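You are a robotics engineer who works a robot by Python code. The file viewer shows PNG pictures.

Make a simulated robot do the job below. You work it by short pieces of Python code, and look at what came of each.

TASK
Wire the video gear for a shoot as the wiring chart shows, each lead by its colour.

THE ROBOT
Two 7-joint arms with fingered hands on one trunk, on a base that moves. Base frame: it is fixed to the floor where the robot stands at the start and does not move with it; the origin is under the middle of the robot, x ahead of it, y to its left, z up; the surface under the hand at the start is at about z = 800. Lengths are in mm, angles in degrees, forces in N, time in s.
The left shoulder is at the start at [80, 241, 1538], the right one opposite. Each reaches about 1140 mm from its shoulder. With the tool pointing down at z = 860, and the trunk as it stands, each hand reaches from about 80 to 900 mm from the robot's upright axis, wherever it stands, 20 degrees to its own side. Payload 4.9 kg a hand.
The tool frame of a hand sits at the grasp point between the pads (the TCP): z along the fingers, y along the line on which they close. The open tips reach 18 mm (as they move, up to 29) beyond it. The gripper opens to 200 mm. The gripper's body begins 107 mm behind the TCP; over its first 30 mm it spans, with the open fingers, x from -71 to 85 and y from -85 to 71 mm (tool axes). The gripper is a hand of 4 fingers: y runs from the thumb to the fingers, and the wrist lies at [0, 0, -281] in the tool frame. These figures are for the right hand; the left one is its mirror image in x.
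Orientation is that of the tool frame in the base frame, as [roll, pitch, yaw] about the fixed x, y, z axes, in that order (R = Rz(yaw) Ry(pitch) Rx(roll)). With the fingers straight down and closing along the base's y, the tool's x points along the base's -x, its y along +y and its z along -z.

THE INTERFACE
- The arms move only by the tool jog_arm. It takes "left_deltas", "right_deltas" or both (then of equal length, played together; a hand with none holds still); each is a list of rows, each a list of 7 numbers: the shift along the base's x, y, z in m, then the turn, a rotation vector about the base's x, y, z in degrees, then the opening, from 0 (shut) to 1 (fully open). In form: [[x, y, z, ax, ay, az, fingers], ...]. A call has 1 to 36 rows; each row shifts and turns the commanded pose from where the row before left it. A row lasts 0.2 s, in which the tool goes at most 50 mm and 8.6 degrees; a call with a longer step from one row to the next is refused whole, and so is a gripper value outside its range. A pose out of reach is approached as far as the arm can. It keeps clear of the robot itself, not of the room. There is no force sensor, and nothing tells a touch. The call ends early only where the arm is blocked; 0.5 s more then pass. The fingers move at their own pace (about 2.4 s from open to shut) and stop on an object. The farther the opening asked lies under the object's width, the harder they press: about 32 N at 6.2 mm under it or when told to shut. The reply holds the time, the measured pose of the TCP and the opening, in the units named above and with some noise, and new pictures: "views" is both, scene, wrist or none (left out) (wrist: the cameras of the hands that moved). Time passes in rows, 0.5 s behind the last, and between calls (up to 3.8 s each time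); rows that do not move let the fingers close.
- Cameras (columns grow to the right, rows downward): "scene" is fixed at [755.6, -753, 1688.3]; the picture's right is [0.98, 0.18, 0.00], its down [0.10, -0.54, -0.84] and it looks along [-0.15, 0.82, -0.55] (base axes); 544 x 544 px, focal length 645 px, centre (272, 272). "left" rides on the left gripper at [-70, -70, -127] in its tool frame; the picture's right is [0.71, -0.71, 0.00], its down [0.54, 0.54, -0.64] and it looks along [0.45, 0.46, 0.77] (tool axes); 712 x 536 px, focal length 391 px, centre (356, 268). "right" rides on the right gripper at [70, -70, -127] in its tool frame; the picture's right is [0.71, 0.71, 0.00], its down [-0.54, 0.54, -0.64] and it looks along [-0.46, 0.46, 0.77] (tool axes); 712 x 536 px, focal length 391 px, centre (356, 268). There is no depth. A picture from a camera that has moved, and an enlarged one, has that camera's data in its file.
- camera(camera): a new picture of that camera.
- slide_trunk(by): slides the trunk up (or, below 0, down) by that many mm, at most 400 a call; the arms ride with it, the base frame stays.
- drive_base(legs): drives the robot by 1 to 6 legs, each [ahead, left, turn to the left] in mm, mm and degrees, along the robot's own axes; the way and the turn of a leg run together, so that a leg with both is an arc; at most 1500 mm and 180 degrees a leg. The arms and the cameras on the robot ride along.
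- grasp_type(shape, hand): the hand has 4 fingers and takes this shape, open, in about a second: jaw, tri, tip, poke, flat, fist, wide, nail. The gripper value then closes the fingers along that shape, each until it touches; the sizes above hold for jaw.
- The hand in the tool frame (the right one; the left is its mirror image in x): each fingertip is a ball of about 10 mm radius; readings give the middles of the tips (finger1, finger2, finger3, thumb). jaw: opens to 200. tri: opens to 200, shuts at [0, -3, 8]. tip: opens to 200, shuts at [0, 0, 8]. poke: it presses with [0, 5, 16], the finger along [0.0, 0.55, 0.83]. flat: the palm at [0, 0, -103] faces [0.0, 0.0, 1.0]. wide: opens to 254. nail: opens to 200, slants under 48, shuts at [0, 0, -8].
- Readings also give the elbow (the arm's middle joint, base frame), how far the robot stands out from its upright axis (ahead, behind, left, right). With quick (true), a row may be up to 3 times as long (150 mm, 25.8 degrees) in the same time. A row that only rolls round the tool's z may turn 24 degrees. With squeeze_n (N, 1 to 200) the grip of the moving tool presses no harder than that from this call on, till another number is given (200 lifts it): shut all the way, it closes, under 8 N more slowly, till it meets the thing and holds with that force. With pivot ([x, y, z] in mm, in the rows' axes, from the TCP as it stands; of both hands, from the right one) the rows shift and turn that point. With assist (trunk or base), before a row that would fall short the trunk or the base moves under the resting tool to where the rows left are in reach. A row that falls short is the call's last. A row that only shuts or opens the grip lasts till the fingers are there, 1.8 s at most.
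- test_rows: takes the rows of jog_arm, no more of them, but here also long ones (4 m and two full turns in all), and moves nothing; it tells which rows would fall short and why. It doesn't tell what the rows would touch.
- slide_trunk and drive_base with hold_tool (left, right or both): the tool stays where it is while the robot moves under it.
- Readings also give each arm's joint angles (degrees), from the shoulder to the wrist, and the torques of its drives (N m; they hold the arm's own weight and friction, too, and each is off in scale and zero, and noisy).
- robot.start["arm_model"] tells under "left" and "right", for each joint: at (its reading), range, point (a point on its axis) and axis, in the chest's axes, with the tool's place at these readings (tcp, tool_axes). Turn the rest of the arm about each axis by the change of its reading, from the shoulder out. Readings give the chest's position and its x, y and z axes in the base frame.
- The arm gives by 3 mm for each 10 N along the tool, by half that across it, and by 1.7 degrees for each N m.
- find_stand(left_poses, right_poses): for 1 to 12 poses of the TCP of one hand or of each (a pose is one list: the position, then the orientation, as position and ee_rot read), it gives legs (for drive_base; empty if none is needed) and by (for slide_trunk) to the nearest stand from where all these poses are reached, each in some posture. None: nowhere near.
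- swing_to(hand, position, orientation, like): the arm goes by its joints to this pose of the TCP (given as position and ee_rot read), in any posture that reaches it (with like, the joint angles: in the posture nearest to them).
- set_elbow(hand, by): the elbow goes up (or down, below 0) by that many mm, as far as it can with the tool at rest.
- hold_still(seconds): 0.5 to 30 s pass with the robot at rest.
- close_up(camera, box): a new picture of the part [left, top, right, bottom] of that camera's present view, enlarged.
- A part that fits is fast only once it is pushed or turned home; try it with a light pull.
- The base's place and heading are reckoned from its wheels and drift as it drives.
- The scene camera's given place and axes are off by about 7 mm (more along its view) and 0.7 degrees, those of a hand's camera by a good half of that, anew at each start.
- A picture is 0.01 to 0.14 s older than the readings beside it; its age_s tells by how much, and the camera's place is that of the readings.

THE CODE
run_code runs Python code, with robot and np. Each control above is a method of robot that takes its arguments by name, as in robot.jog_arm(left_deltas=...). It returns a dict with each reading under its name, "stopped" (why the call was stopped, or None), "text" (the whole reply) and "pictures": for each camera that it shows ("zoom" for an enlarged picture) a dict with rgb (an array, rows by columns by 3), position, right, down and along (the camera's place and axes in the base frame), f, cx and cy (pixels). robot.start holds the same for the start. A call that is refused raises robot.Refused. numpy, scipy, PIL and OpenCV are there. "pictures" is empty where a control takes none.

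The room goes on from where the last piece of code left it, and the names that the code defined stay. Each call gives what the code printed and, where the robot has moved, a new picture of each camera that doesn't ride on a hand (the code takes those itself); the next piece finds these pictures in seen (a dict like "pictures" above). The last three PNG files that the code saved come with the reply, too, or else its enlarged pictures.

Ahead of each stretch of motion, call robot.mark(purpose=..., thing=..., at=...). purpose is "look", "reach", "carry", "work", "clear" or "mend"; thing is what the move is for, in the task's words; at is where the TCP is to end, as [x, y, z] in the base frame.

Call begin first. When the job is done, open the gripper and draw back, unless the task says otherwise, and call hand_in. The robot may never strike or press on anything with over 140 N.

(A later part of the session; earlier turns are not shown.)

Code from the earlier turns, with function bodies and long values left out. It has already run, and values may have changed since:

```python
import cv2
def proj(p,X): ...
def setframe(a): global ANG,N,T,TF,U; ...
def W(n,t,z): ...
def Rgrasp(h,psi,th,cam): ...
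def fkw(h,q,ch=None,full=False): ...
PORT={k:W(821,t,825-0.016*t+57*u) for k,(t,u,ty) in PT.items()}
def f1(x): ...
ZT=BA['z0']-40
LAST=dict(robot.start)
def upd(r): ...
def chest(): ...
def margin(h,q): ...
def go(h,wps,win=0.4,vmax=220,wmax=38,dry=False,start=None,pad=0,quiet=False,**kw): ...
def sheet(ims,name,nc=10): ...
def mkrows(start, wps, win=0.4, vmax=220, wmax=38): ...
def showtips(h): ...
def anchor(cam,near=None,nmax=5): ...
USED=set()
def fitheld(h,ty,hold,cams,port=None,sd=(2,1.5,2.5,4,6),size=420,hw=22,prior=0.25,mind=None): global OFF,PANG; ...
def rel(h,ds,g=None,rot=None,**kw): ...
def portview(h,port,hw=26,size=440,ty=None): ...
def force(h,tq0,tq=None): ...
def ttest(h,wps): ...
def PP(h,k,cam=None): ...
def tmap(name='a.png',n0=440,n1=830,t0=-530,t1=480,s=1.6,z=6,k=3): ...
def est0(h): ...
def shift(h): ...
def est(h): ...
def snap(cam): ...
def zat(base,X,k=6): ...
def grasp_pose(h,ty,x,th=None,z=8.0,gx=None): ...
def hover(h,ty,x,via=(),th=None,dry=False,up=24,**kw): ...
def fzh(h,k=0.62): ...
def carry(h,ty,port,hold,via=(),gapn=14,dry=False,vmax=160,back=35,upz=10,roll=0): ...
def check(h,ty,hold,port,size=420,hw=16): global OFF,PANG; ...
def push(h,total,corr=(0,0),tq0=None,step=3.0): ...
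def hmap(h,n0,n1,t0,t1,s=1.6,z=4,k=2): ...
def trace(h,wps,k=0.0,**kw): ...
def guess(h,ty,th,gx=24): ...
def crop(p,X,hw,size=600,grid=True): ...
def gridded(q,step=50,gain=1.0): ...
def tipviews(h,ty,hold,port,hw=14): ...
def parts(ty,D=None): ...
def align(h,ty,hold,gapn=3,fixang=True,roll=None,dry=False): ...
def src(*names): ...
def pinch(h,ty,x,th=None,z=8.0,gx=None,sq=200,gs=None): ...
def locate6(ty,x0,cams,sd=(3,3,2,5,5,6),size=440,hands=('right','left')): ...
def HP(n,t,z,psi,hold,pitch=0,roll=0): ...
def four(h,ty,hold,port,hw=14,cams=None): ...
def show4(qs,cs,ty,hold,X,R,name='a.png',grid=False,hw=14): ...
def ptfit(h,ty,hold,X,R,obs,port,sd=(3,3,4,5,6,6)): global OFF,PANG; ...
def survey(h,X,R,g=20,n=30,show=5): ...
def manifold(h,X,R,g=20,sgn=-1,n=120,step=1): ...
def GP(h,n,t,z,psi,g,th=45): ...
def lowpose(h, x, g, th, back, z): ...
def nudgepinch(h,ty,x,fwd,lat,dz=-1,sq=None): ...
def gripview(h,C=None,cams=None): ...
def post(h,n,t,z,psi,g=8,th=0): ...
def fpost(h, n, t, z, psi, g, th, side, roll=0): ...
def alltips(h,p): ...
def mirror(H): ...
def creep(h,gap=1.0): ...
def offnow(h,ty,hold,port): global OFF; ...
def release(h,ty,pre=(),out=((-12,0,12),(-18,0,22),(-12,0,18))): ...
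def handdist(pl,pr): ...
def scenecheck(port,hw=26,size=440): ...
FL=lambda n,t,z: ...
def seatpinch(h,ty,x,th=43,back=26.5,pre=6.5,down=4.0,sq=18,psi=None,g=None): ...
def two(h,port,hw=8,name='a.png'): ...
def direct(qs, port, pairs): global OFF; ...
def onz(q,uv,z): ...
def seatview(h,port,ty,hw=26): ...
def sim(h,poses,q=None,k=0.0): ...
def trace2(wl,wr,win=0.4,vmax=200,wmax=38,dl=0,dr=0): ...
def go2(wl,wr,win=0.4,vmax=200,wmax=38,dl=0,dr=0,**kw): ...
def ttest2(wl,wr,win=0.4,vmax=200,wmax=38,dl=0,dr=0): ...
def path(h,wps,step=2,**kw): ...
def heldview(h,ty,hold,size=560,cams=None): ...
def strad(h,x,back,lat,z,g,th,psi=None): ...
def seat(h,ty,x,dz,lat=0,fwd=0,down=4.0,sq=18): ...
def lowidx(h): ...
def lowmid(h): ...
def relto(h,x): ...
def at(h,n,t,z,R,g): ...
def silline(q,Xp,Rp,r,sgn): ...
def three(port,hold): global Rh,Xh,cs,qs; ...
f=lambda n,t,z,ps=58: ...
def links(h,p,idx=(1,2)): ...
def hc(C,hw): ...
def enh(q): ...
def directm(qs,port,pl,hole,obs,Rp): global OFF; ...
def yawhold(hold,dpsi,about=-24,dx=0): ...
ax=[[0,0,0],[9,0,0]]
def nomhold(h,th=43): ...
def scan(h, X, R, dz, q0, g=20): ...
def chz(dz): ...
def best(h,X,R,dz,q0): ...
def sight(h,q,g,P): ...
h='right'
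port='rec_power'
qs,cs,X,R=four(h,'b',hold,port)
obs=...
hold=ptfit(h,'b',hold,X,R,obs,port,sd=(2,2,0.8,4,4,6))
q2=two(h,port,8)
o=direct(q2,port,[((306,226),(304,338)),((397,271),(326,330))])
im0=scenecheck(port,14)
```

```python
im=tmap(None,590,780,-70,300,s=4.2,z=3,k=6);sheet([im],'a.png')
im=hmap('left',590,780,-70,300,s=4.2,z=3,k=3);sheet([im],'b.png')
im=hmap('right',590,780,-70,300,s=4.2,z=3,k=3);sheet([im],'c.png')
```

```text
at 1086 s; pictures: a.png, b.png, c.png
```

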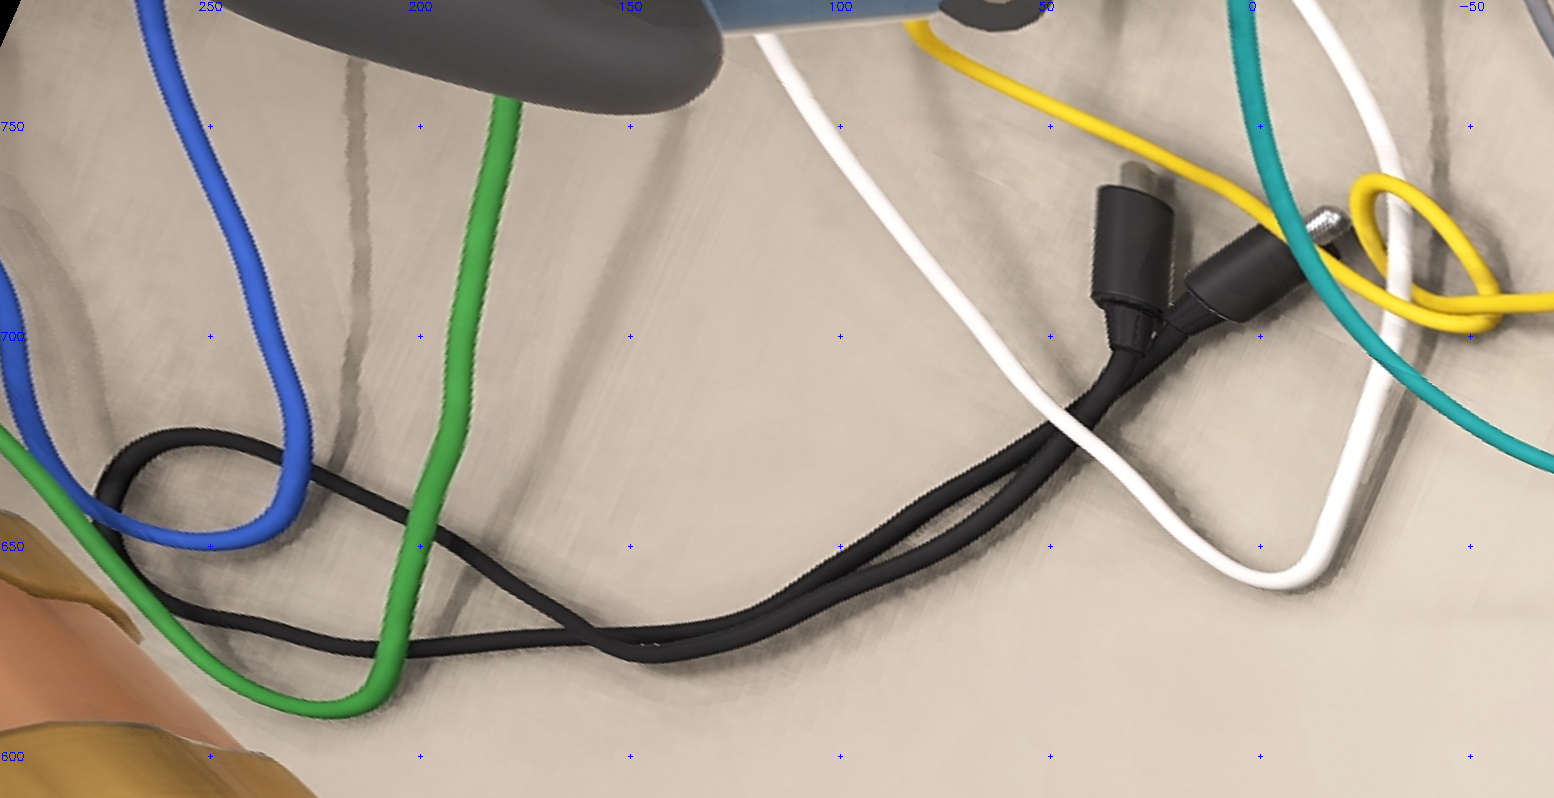

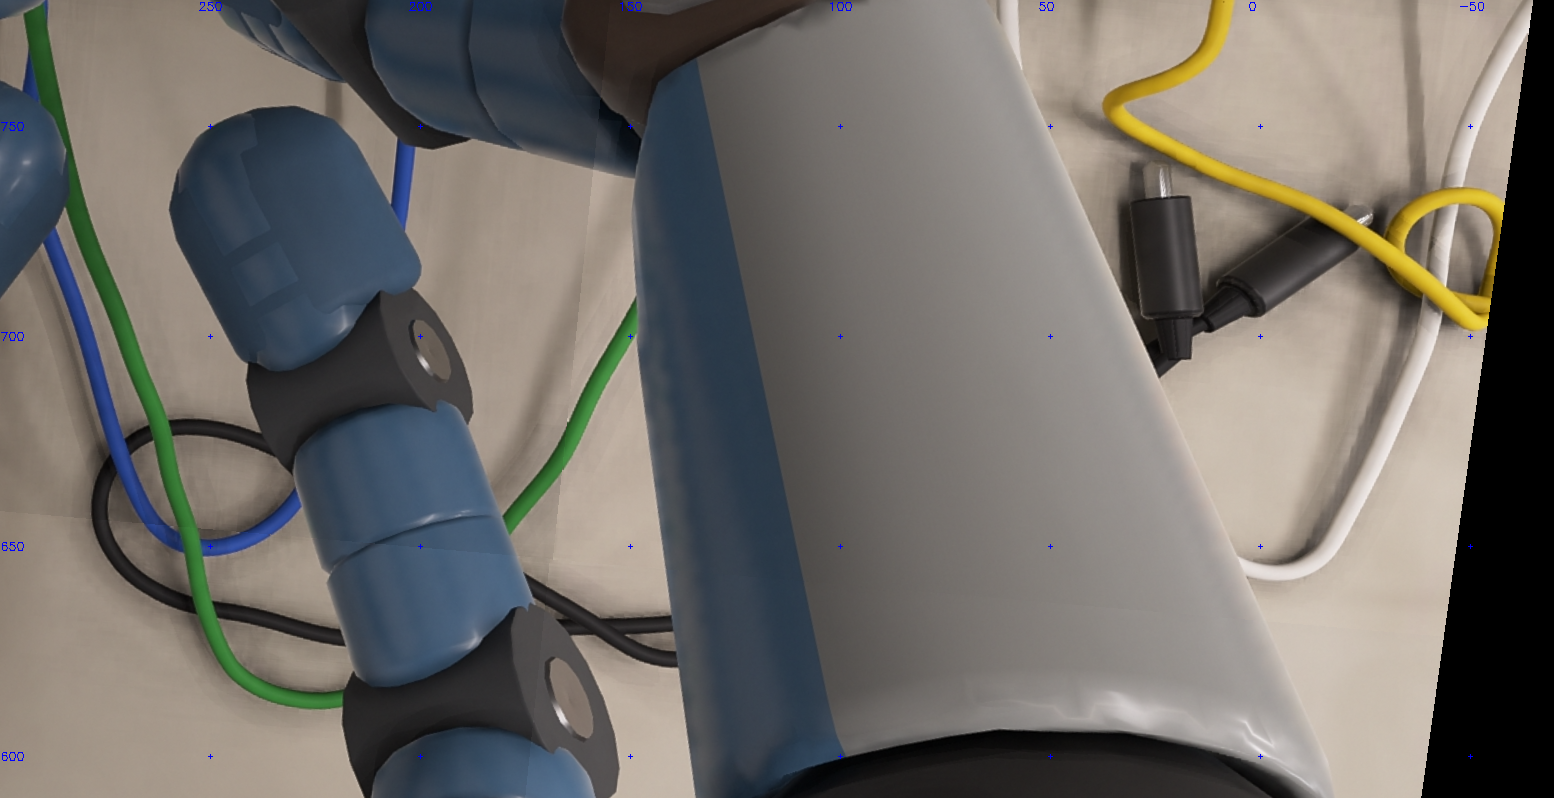

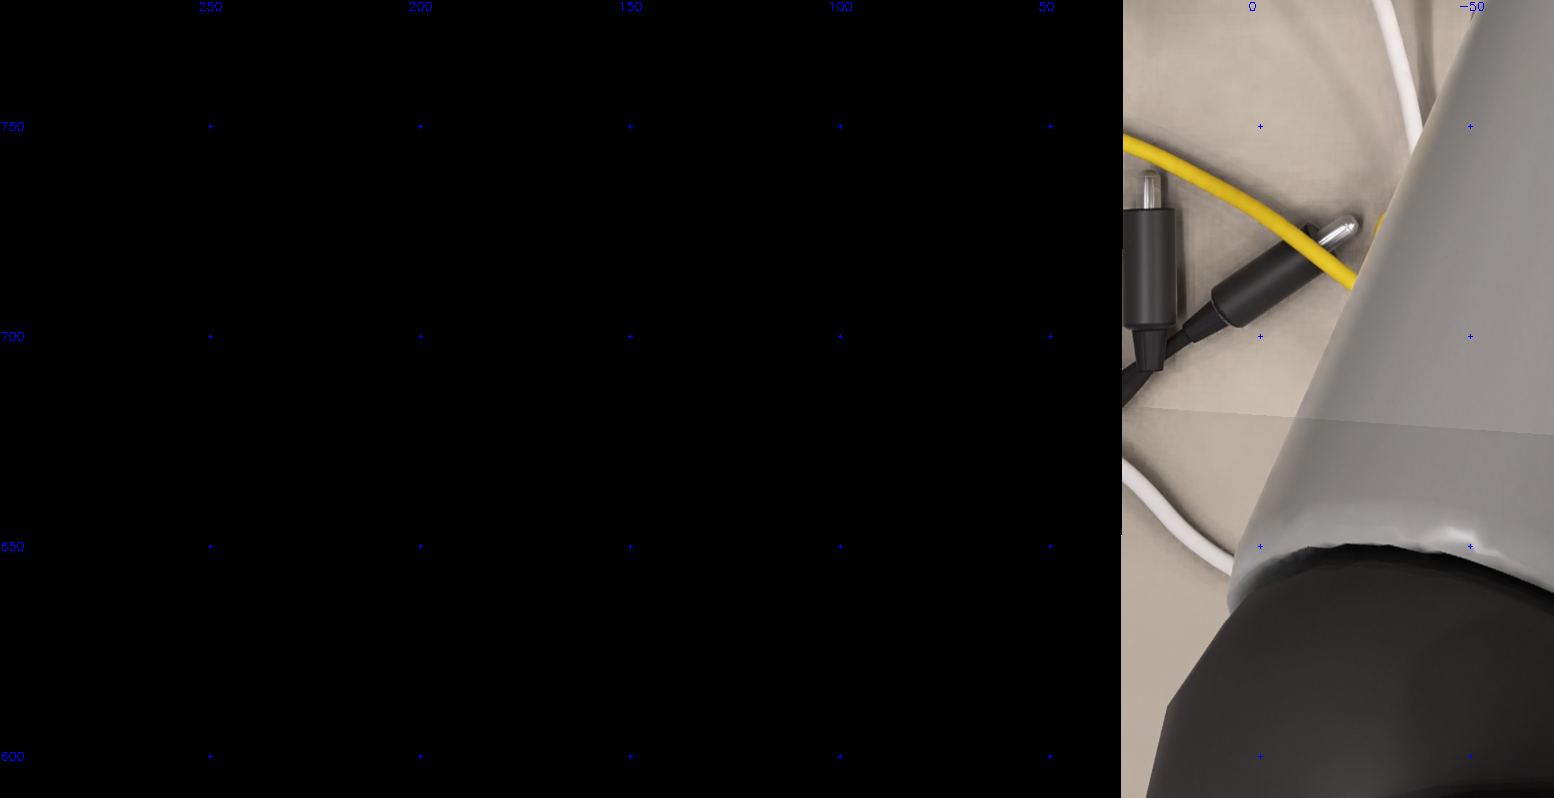

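```python
wr=[GP('right',700,-260,170,12,29,43)+(180,),GP('right',690,-480,150,15,29,43)+(200,)]
wl=[GP('left',640,120,150,-35,27,75)+(150,)]
trace2(wl,wr);ttest2(wl,wr)
b=snap('scene');rl,pl=mkrows(est('right')+(29,),wr);qe=sim('right',pl)[-1][0]
print([sight('right',qe,27,P) for P in (PORT['hub1'],PORT['mix_power'],W(520,50,ZT),W(680,40,ZT),W(520,220,ZT))])
```

```text
11 rows ( 8 11 ) dist [288, 313, 359, 376, 375, 378] (288, 'palm', 'wrist') clear (76, 'finger', 'mixer') (39, 'finger', 'rec/hub')
  left err 0 margin 15 q [  9. -49.  31. 121. 105. -37.  44.] elbow [  22.  241. 1167.] max elbow t 261
  right err 0 margin 15 q [  8.  12. -20. 100.  28. -76. 101.] elbow [ 139. -386. 1059.] max elbow t -310
  ['every row is in reach'] ['every row is in reach']
['every row is in reach']
[(49, 'wrist'), (151, 'wrist'), (29, 'forearm'), (27, 'forearm'), (80, 'forearm')]
at 1086 s; pictures: scene
```

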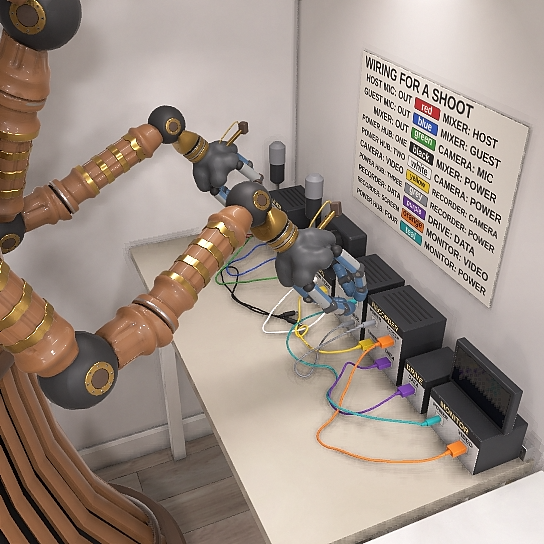

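```python
wr=[GP('right',700,-260,165,12,29,43)+(180,),GP('right',700,-560,115,12,29,43)+(200,)]
rl,pl=mkrows(est('right')+(29,),wr);qe=sim('right',pl)[-1][0]
print([sight('right',qe,27,P) for P in (PORT['hub1'],PORT['mix_power'],W(520,50,ZT),W(680,40,ZT),W(520,220,ZT))])
def PK(n,t,z,psi,th,g=27):
    R=Rgrasp('left',psi,th,'T');return (W(n,t,ZT+z)-R@np.array([0,-0.5,7.7]),R,g)
for psi,th in ((-35,75),(-60,75),(-60,68),(-80,72)):
    wl=[PK(640,120,150,psi,th),PK(651,77,14,psi,th),PK(612,135,12,psi,th),PK(490,230,12,psi,th)]
    rl,pl=mkrows(est('left')+(27,),wl);s=sim('left',pl,k=0.05)
    print(psi,th,s[-1][0].round(),'margin',round(min(margin('left',x[0]) for x in s)),'elbow',np.round(fkw('left',s[-1][0],chest(),True)[2][3]@TF),ttest('left',wl))
```

```text
[(113, 'wrist'), (204, 'forearm'), (72, 'forearm'), (81, 'forearm'), (125, 'forearm')]
-35 75 [ 26. -42.  40.  89. 114. -71.  16.] margin 15 elbow [  27.  155. 1135.] ['every row is in reach']
-60 75 [  5. -37.  54.  80. 107. -89.  15.] margin 15 elbow [  94.  242. 1117.] ['every row is in reach']
-60 68 [  7. -40.  52.  87. 102. -84.  20.] margin 15 elbow [  74.  242. 1129.] ['every row is in reach']
-80 72 [-15. -39.  61.  76. 105. -96.  12.] margin 15 elbow [ 149.  315. 1128.] ['every row is in reach']
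at 1086 s; pictures: scene
```

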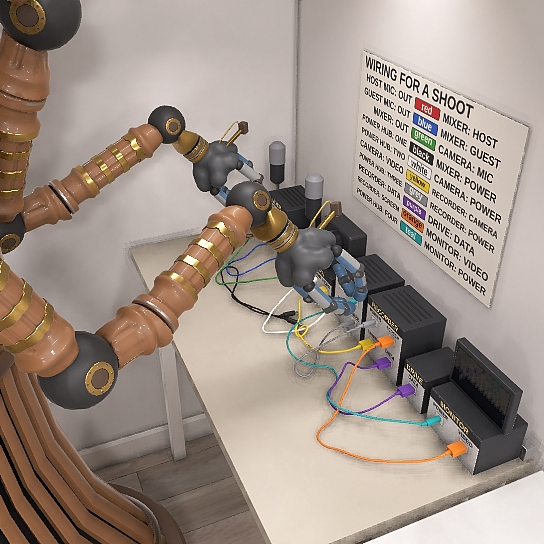

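```python
wl=[PK(640,100,95,-55,72)+(150,)]
trace2(wl,wr);ttest2(wl,wr)
robot.mark(purpose='reach',thing='black lead',at=f1(PK(651,77,14,-55,72)[0]))
go2(wl,wr)
r=upd(robot.grasp_type(shape='poke',hand='left'));h='left'
print(r['stopped'],r['left_finger_gap']);showtips(h)
sheet([snap('left')['rgb']],'a.png')
```

```text
13 rows ( 10 13 ) dist [288, 319, 370, 378, 383, 388, 392] (288, 'palm', 'wrist') clear (76, 'finger', 'mixer') (39, 'finger', 'rec/hub')
  left err 0 margin 15 q [  1. -39.  41. 106. 102. -61.  39.] elbow [  98.  252. 1119.] max elbow t 254
  right err 0 margin 15 q [ 11.  16. -18.  90.  32. -71.  96.] elbow [ 154. -414. 1069.] max elbow t -310
  ['every row is in reach'] ['every row is in reach']
['every row is in reach']
left t 1088.8 stop None gap 25.4 q [  4. -38.  40. 106. 101. -62.  38.] elb [  93.  237. 1116.] tq [-0.95, -8.2, 4.14, 12.94, 1.99, 0.0, 0.18]
   err [-2.9, -0.4, -1.7]
right t 1088.8 stop None gap 29.5 q [ 12.  16. -18.  91.  32. -72.  96.] elb [ 155. -413. 1070.] tq [0.12, 25.69, 1.16, 20.0, 1.29, 0.95, 0.07]
   err [1.5, -0.9, 1.5]
None 0.0
  tips [[-32.1, 0.2, -36.6], [-0.3, 32.3, -36.1], [31.5, 0.3, -33.7], [0.2, 4.8, 5.5]] 
  in table frame [[635.6, 141.5, 128.5], [628.1, 153.0, 85.5], [592.7, 125.1, 84.5], [638.2, 104.4, 90.3]]
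at 1090 s; pictures: scene, a.png
```

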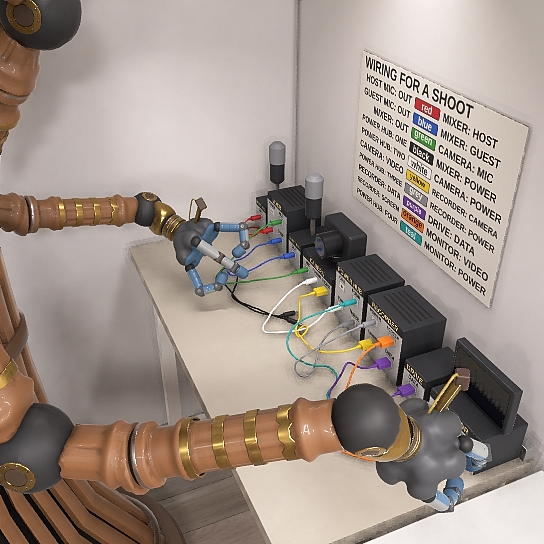

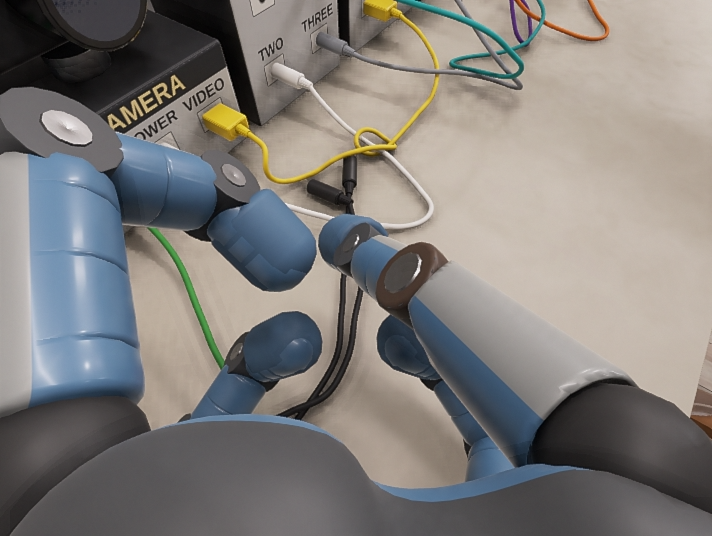

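```python
ims=[]
for z in (3,14):
    ims.append(np.vstack([hmap('left',625,745,-40,120,s=5,z=z,k=4),tmap(None,625,745,-40,120,s=5,z=z,k=6)]))
sheet(ims,'a.png')
```

```text
at 1090 s; pictures: a.png
```

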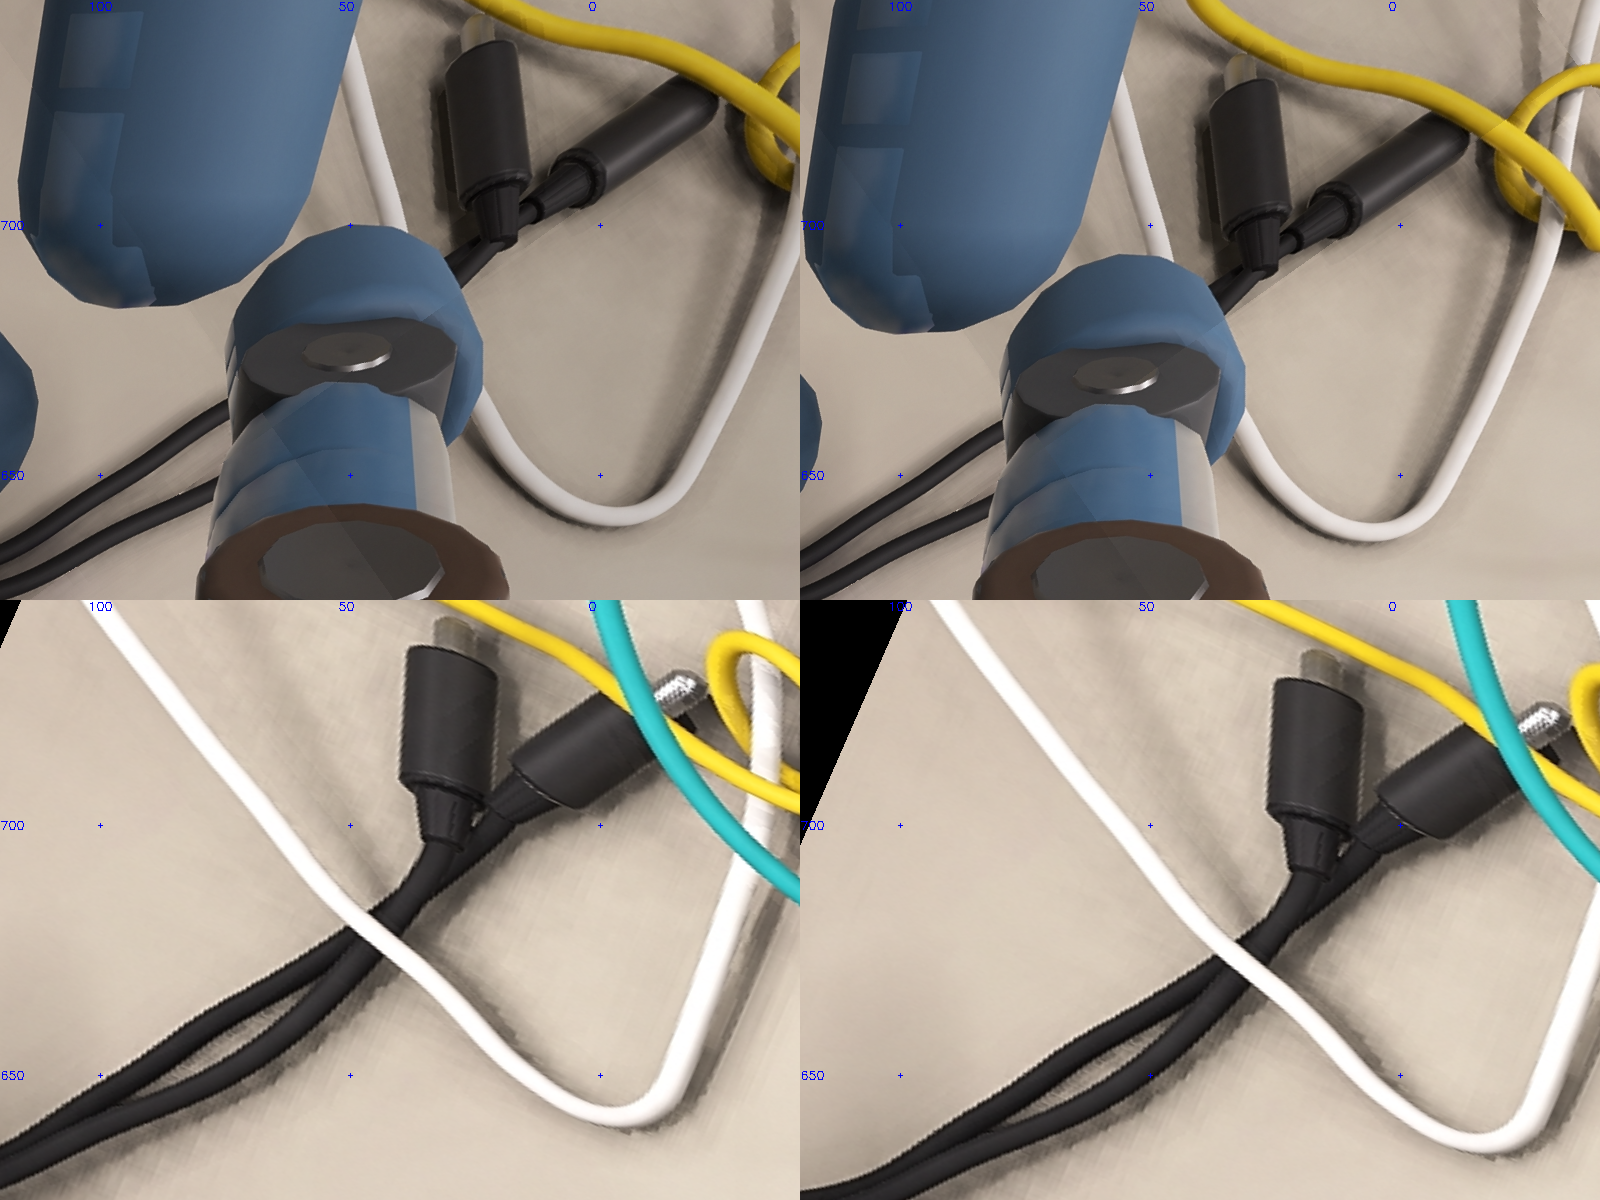

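```python
TIP=np.array([0.2,4.8,5.5])
def PK(n,t,z,psi=-55,th=20,g=27):
    R=Rgrasp('left',psi,th,'T');return (W(n,t,ZT+z)-R@TIP,R,g)
def tipnow():
    X,R=est('left');return (X+R@np.array(LAST['left_fingertips'][3]))@TF-[0,0,ZT]
wl=[PK(644,55,45)+(90,),PK(646,50,22)+(50,)]
trace(h,wl+[PK(676,135,10),PK(490,200,10)])
go(h,wl);showtips(h)
im=tmap(None,610,745,-40,160,s=4.5,z=4,k=6)
sheet([im,snap(h)['rgb']],'a.png')
```

```text
18 rows; q [ -2. -54.  35. 125.  44. -65.  83.] err 0 elbow t [238, 255, 282, 282, 265, 260, 264, 292, 309, 311] clear (96, 'finger', 'row')
   ['every row is in reach']
left t 1093.2 stop None gap 0.0 q [-15. -30.  36. 122.  29. -80.  99.] elb [ 193.  255. 1085.] tq [-0.57, -3.69, 2.67, 14.05, 0.71, 0.84, 0.14]
  err [0.4, 0.3, 2.9] [-0.3  0.1  0.3]
  tips [[-34.4, -0.2, -38.7], [0.2, 33.4, -39.5], [34.3, 0.2, -37.3], [-0.7, -0.2, 8.4]] 
  in table frame [[670.0, 53.5, 75.9], [643.1, 90.3, 60.0], [604.3, 62.6, 57.9], [646.9, 44.6, 23.6]]
at 1093 s; pictures: scene, a.png
```

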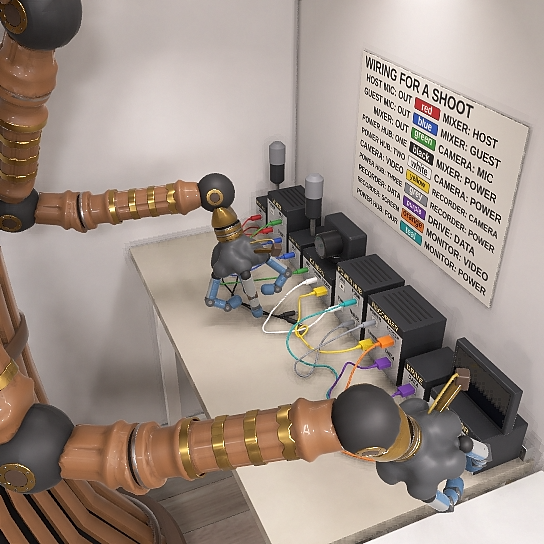

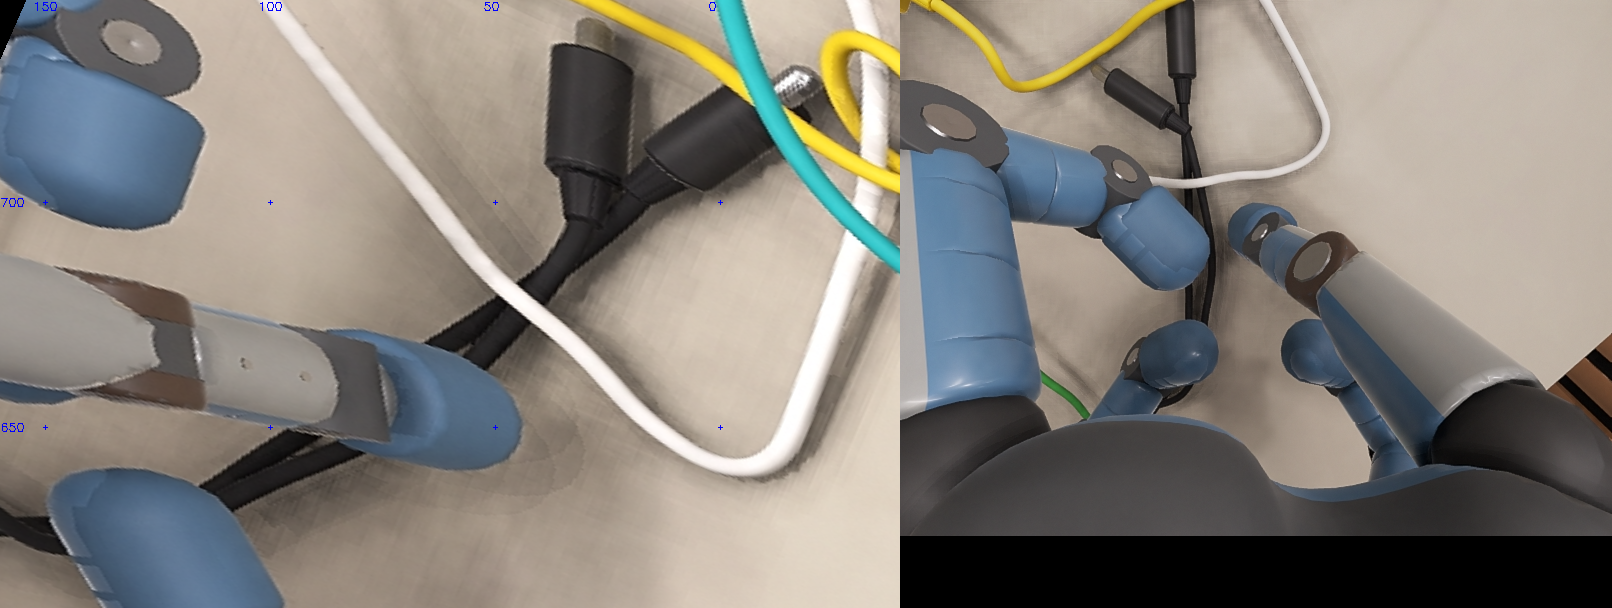

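```python
TIP=np.array([-0.3,-0.2,8.3])
def ballview(extra=()):
    X,R=est('left');C=X+R@np.array(LAST['left_fingertips'][3]);ims=[]
    for c in ('left','scene'):
        b=snap(c);q=crop(zat(b,C,4 if c=='left' else 6),C,45,600);im=np.clip(q['rgb']*1.2,0,255).astype(np.uint8).copy()
        for P,r_,col in ((C,10,(255,0,255)),(C-U*(C[2]-ZT),1,(255,0,0))):
            uv=proj(q,P);rp=r_*q['f']/((P-q['position'])@q['along']);cv2.circle(im,(int(uv[0]),int(uv[1])),int(rp),col,1,cv2.LINE_AA)
        ims.append(im)
    sheet(ims,'a.png')
ballview();print(tipnow(),LAST['left_position'],est0('left')[0])
```

```text
[646.9  44.6  23.6] [511.8, 393.9, 831.1] [512.8 394.3 830.7]
at 1093 s; pictures: a.png
```

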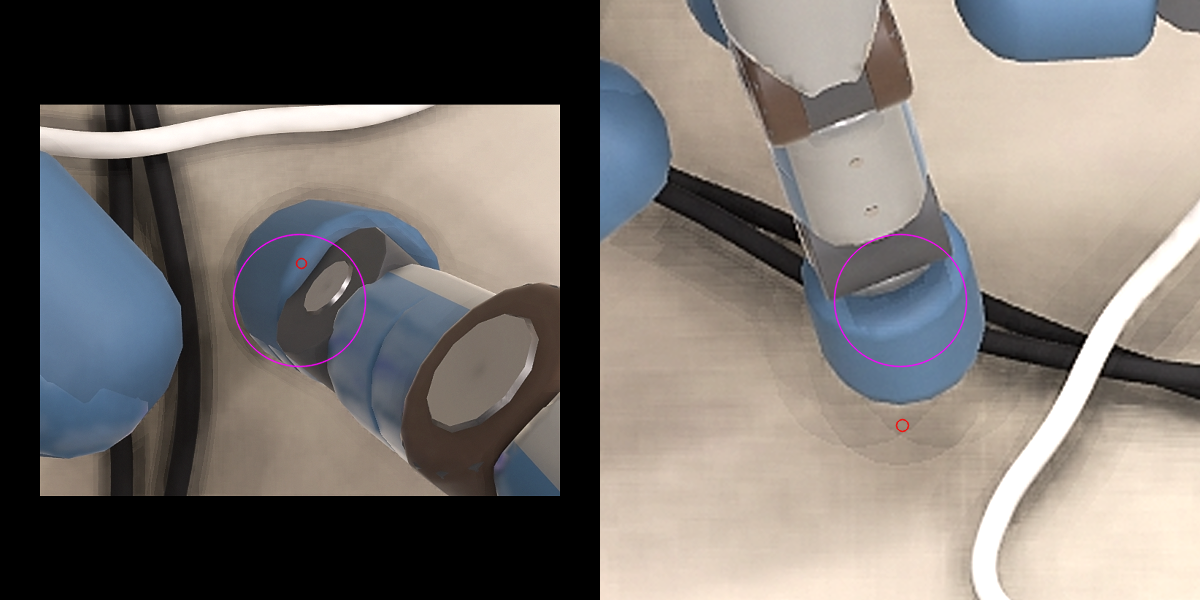

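```python
def fz(tq0):
    X,R,P,A=fkw('left',LAST['left_joint angles'],chest(),True);Pt=X+R@TIP
    J=np.cross(A,(Pt-P)/1000);d=np.array(LAST['left_joint torques'])-np.array(tq0);w=1/np.array([.5,.8,.4,.6,.15,.08,.05])
    return f1(np.linalg.lstsq(J*w[:,None],d*w,rcond=None)[0]@TF)
TQ0=list(LAST['left_joint torques'])
rel(h,[[0,0,-6],[0,0,-4],[0,0,-2]]);print(tipnow(),fz(TQ0));ballview()
```

```text
left t 1094.1 stop None gap 0.0 tq [-0.68, -3.88, 2.42, 11.66, 0.37, 0.31, 0.01] 
  tips [[-34.4, -0.2, -38.7], [0.2, 33.4, -39.5], [34.3, 0.2, -37.3], [-0.7, -0.2, 8.4]]
[646.8  44.4  11.7] [-0.5, 0.4, -4.3]
at 1094 s; pictures: scene, a.png
```

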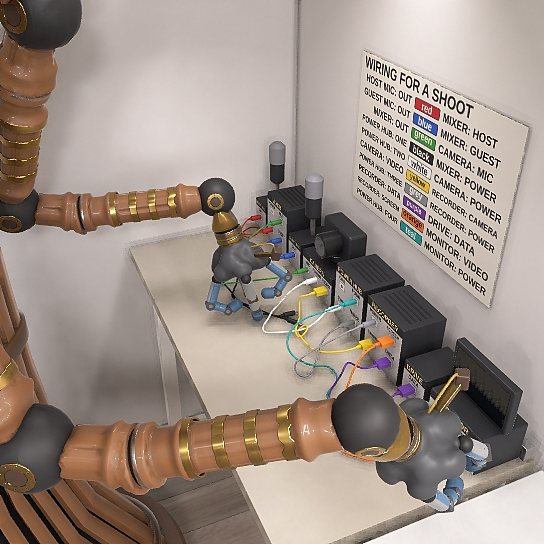

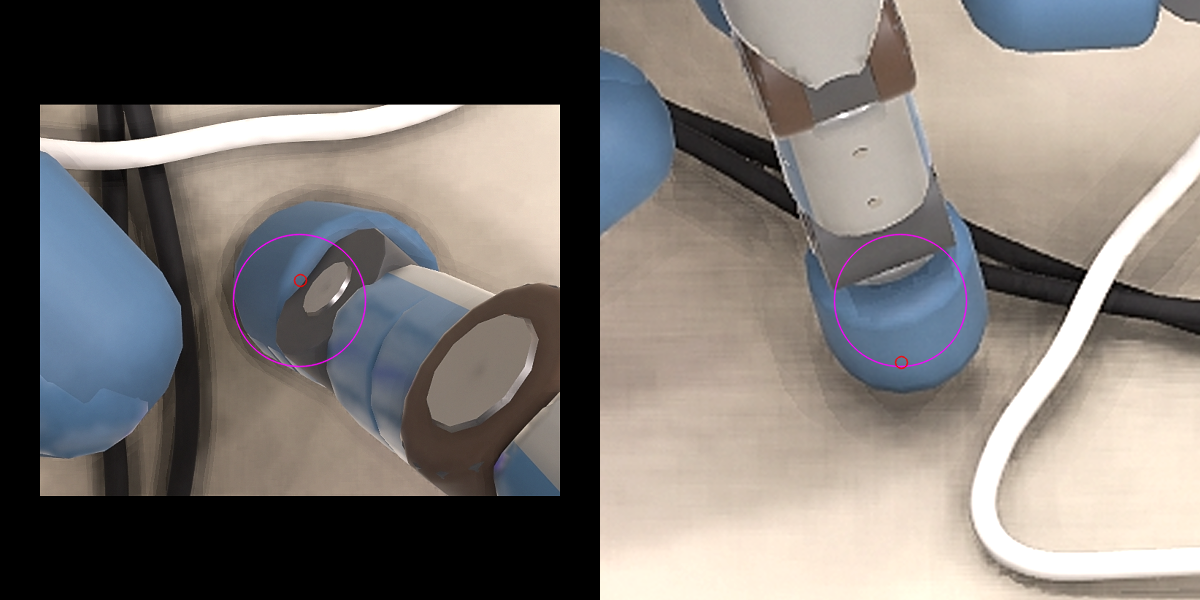

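```python
robot.mark(purpose='work',thing='black lead',at=f1(PK(680,135,12.5)[0]))
go(h,[PK(660,68,12.5)+(45,),PK(674,100,12.5)+(45,)],win=0.2,quiet=True);print(tipnow(),fz(TQ0))
im=tmap(None,600,760,-50,200,s=3.6,z=4,k=6)
sheet([im,snap(h)['rgb']],'a.png')
```

```text
[675.1 101.6  12.1] [0.9, 0.7, -3.7]
at 1096 s; pictures: scene, a.png
```

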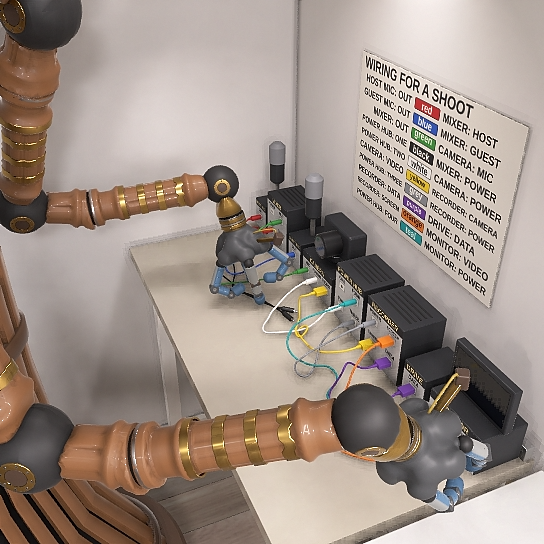

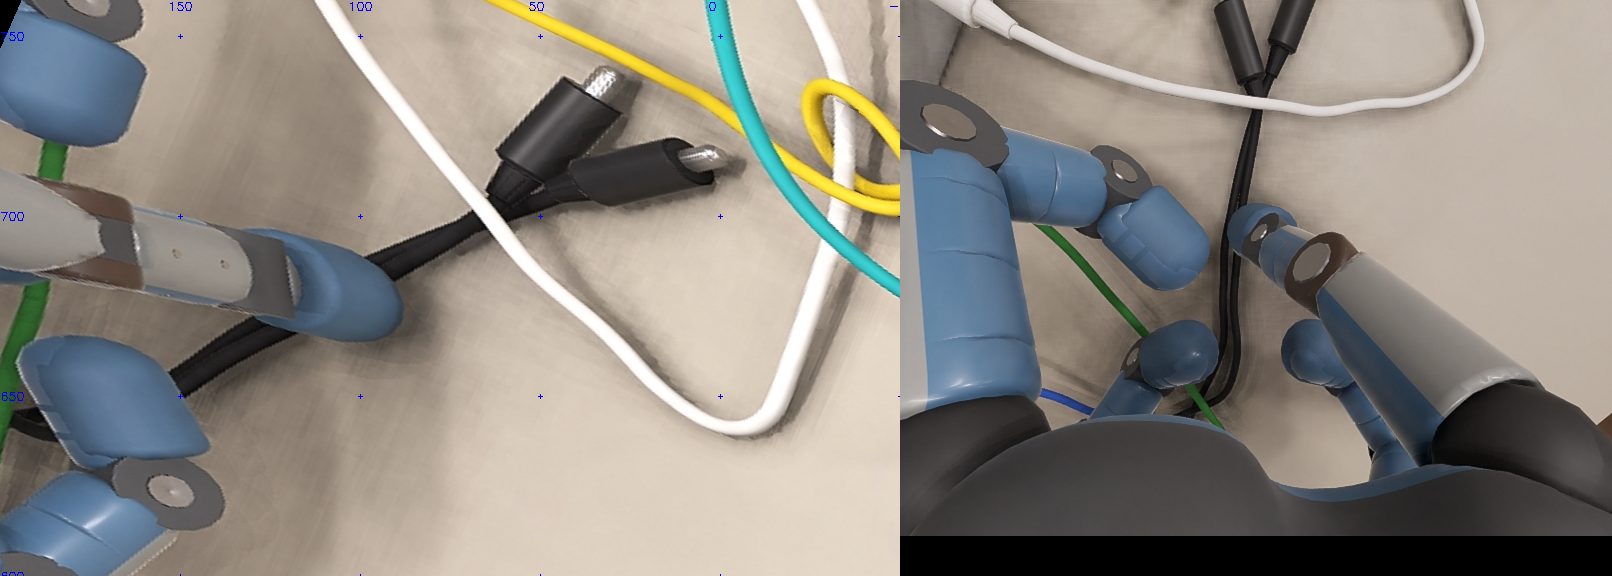

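```python
go(h,[PK(679,137,12.5)+(45,)],win=0.2,quiet=True);print(tipnow(),fz(TQ0))
im=tmap(None,580,760,-30,290,s=3.0,z=4,k=6)
sheet([im,snap(h)['rgb']],'a.png')
```

```text
[679.7 134.9  12.2] [-0.7, 2.4, -1.1]
at 1097 s; pictures: scene, a.png
```

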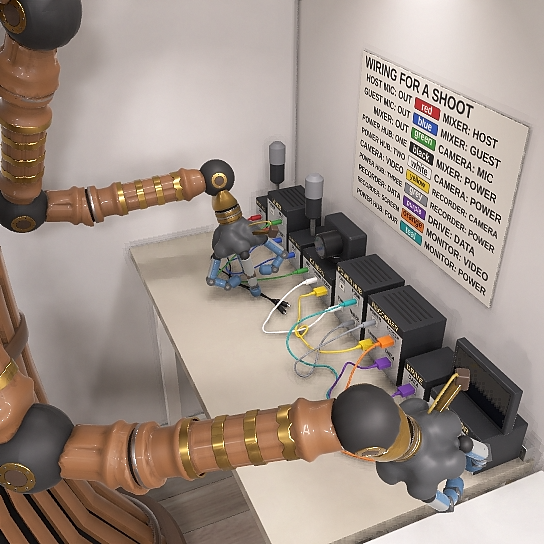

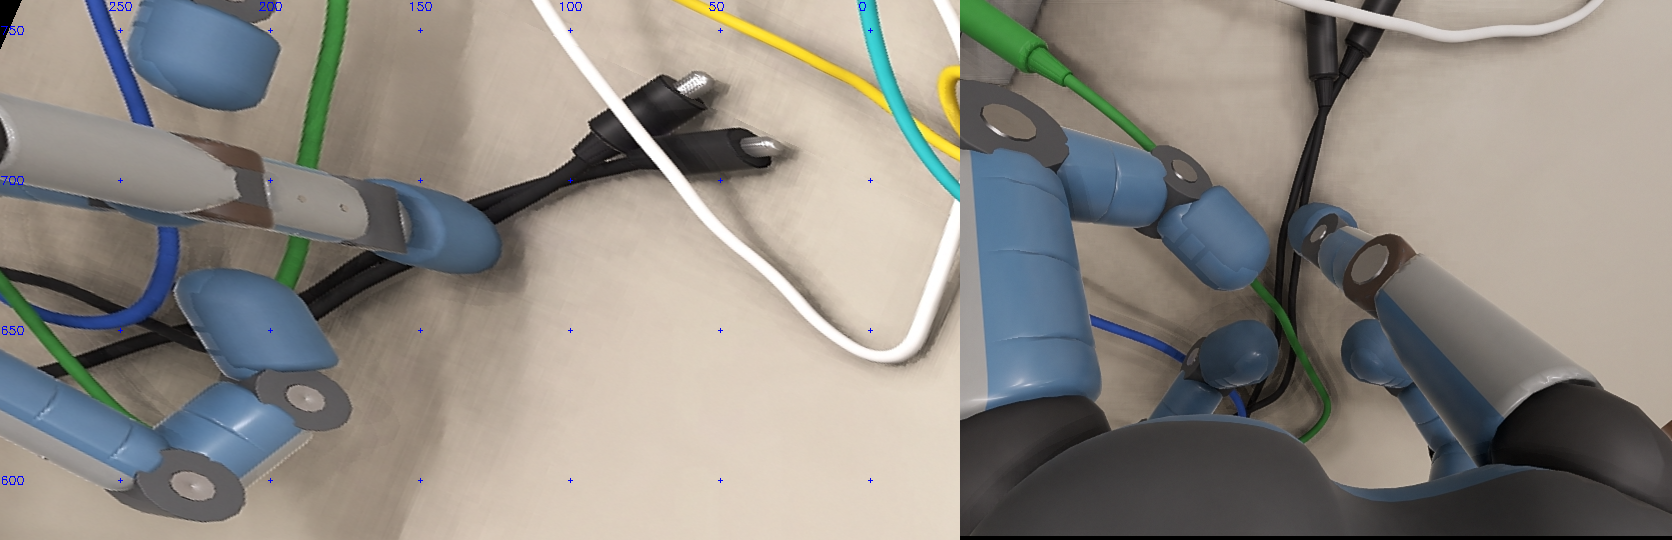

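```python
robot.mark(purpose='reach',thing='black lead',at=f1(PK(708,132,12.5)[0]))
go(h,[PK(677,132,27)+(50,),PK(707,131,28)+(70,),PK(708,131,12.5)+(40,)],win=0.2,quiet=True);print(tipnow(),fz(TQ0))
im0=snap(h)['rgb']
robot.mark(purpose='work',thing='black lead',at=f1(PK(610,125,12.5)[0]))
go(h,[PK(665,135,12.5)+(50,),PK(605,120,12.5)+(70,)],win=0.2,quiet=True);print(tipnow(),fz(TQ0))
im=tmap(None,540,760,-30,350,s=2.6,z=4,k=6)
sheet([im,snap(h)['rgb']],'a.png');sheet([im0],'b.png')
```

```text
[707.3 129.9  12.3] [-0.1, 0.6, -5.1]
[605.7 122.4  12. ] [-0.8, 0.5, -1.9]
at 1102 s; pictures: scene, a.png, b.png
```

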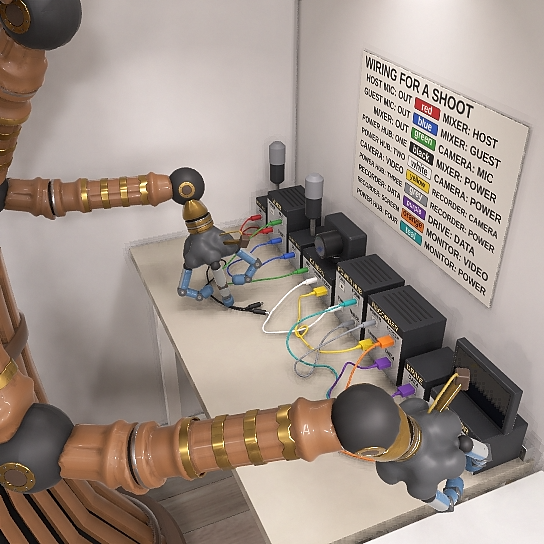

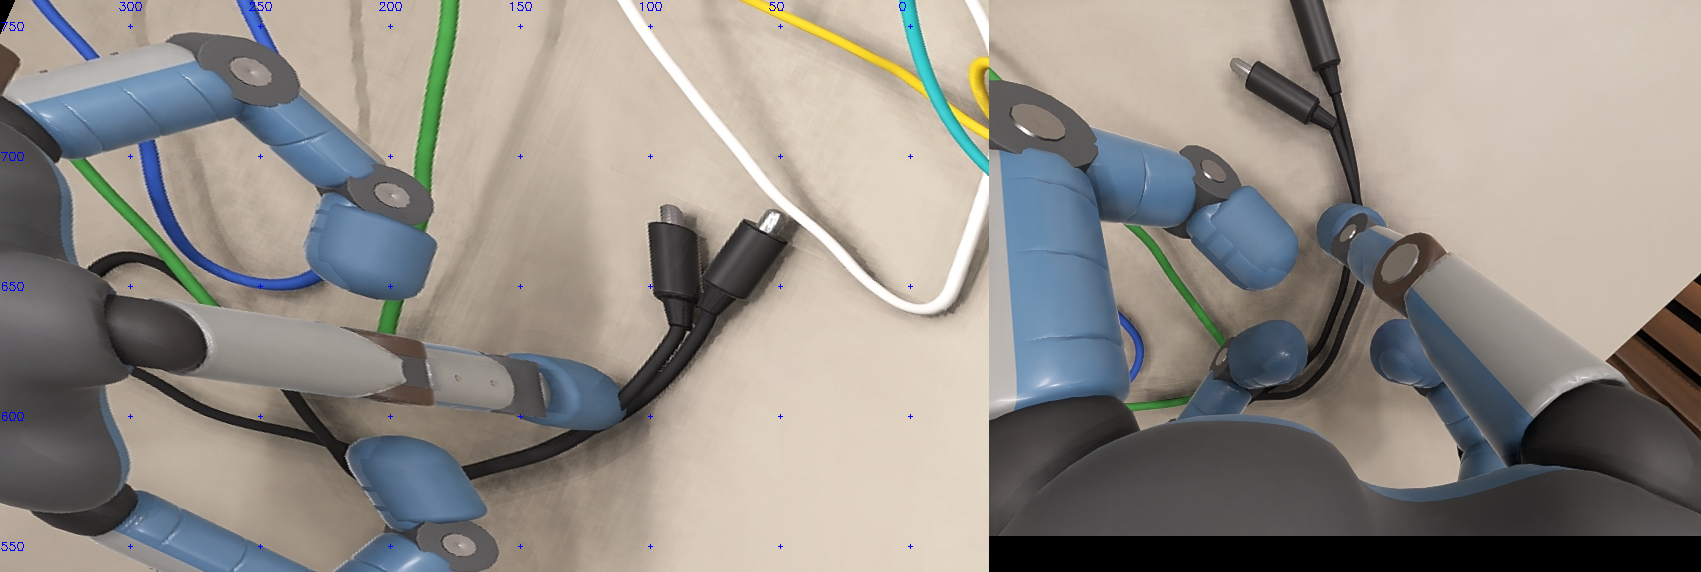

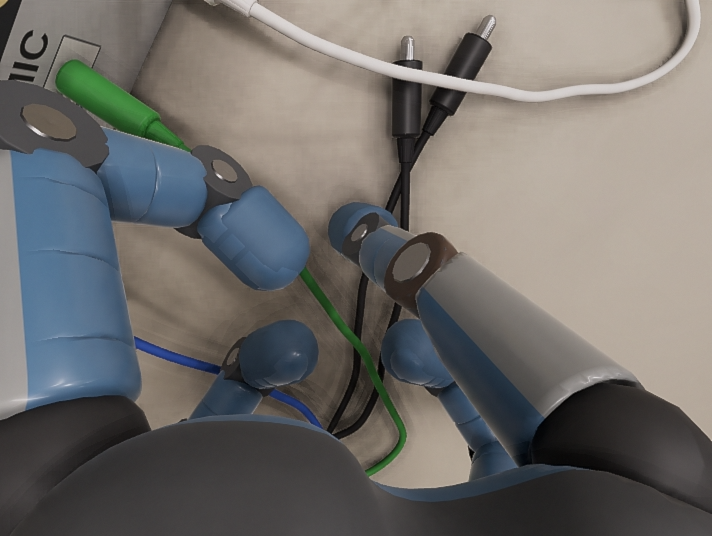

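```python
wl=[PK(535,100,12.5)+(80,),PK(508,30,12.5)+(80,),PK(495,-25,12.5)+(80,)]
trace(h,wl)
robot.mark(purpose='work',thing='black lead',at=f1(wl[-1][0]))
go(h,wl,win=0.4,quiet=True);print(tipnow(),fz(TQ0))
im=tmap(None,450,700,-120,330,s=2.2,z=4,k=5)
sheet([im,snap(h)['rgb']],'a.png')
```

```text
15 rows; q [ -2. -43.   8. 131.  15. -71. 108.] err 0 elbow t [280, 283, 288, 289, 282, 275, 266, 258] clear (141, 'elbow', 'lwall')
   ['every row is in reach']
[495.1 -27.7  11.6] [-0.4, -2.3, -2.1]
at 1108 s; pictures: scene, a.png
```

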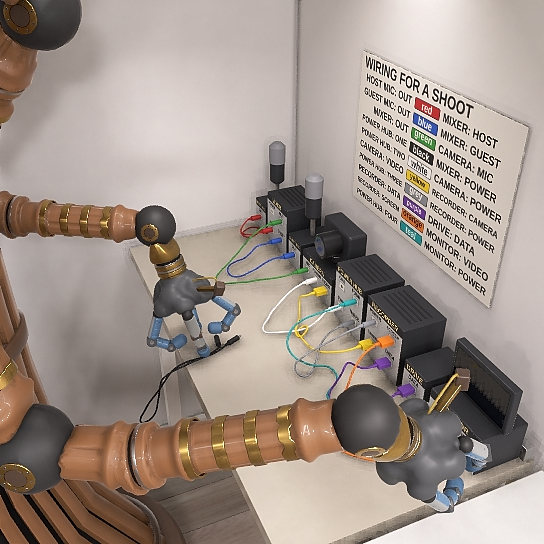

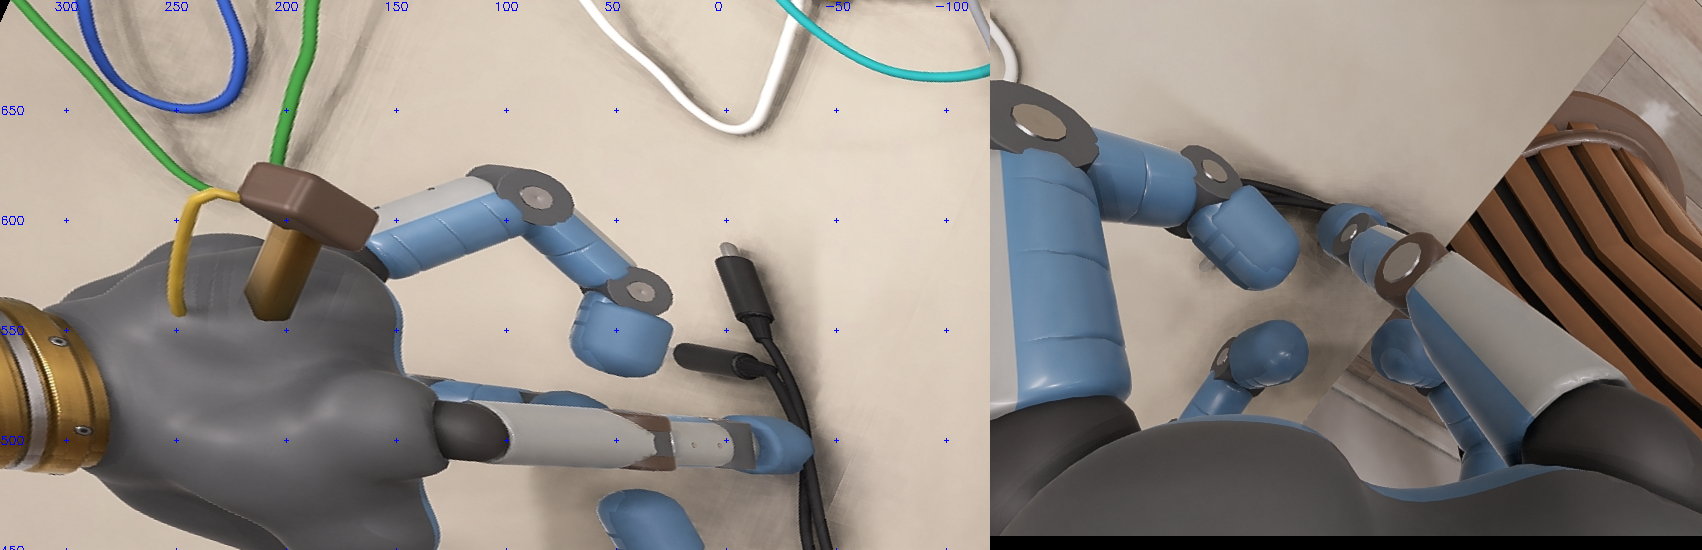

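```python
b=snap('scene');p=zat(b,W(430,-40,ZT-40),4)
im=tmap(None,430,610,-100,60,s=4.5,z=4,k=6)
b2=snap('left');p2=zat(b2,W(495,-30,ZT+5),2.2)
sheet([p['rgb'],im],'a.png');sheet([np.clip(p2['rgb']*1.4,0,255),snap('right')['rgb']],'b.png')
```

```text
at 1108 s; pictures: a.png, b.png
```

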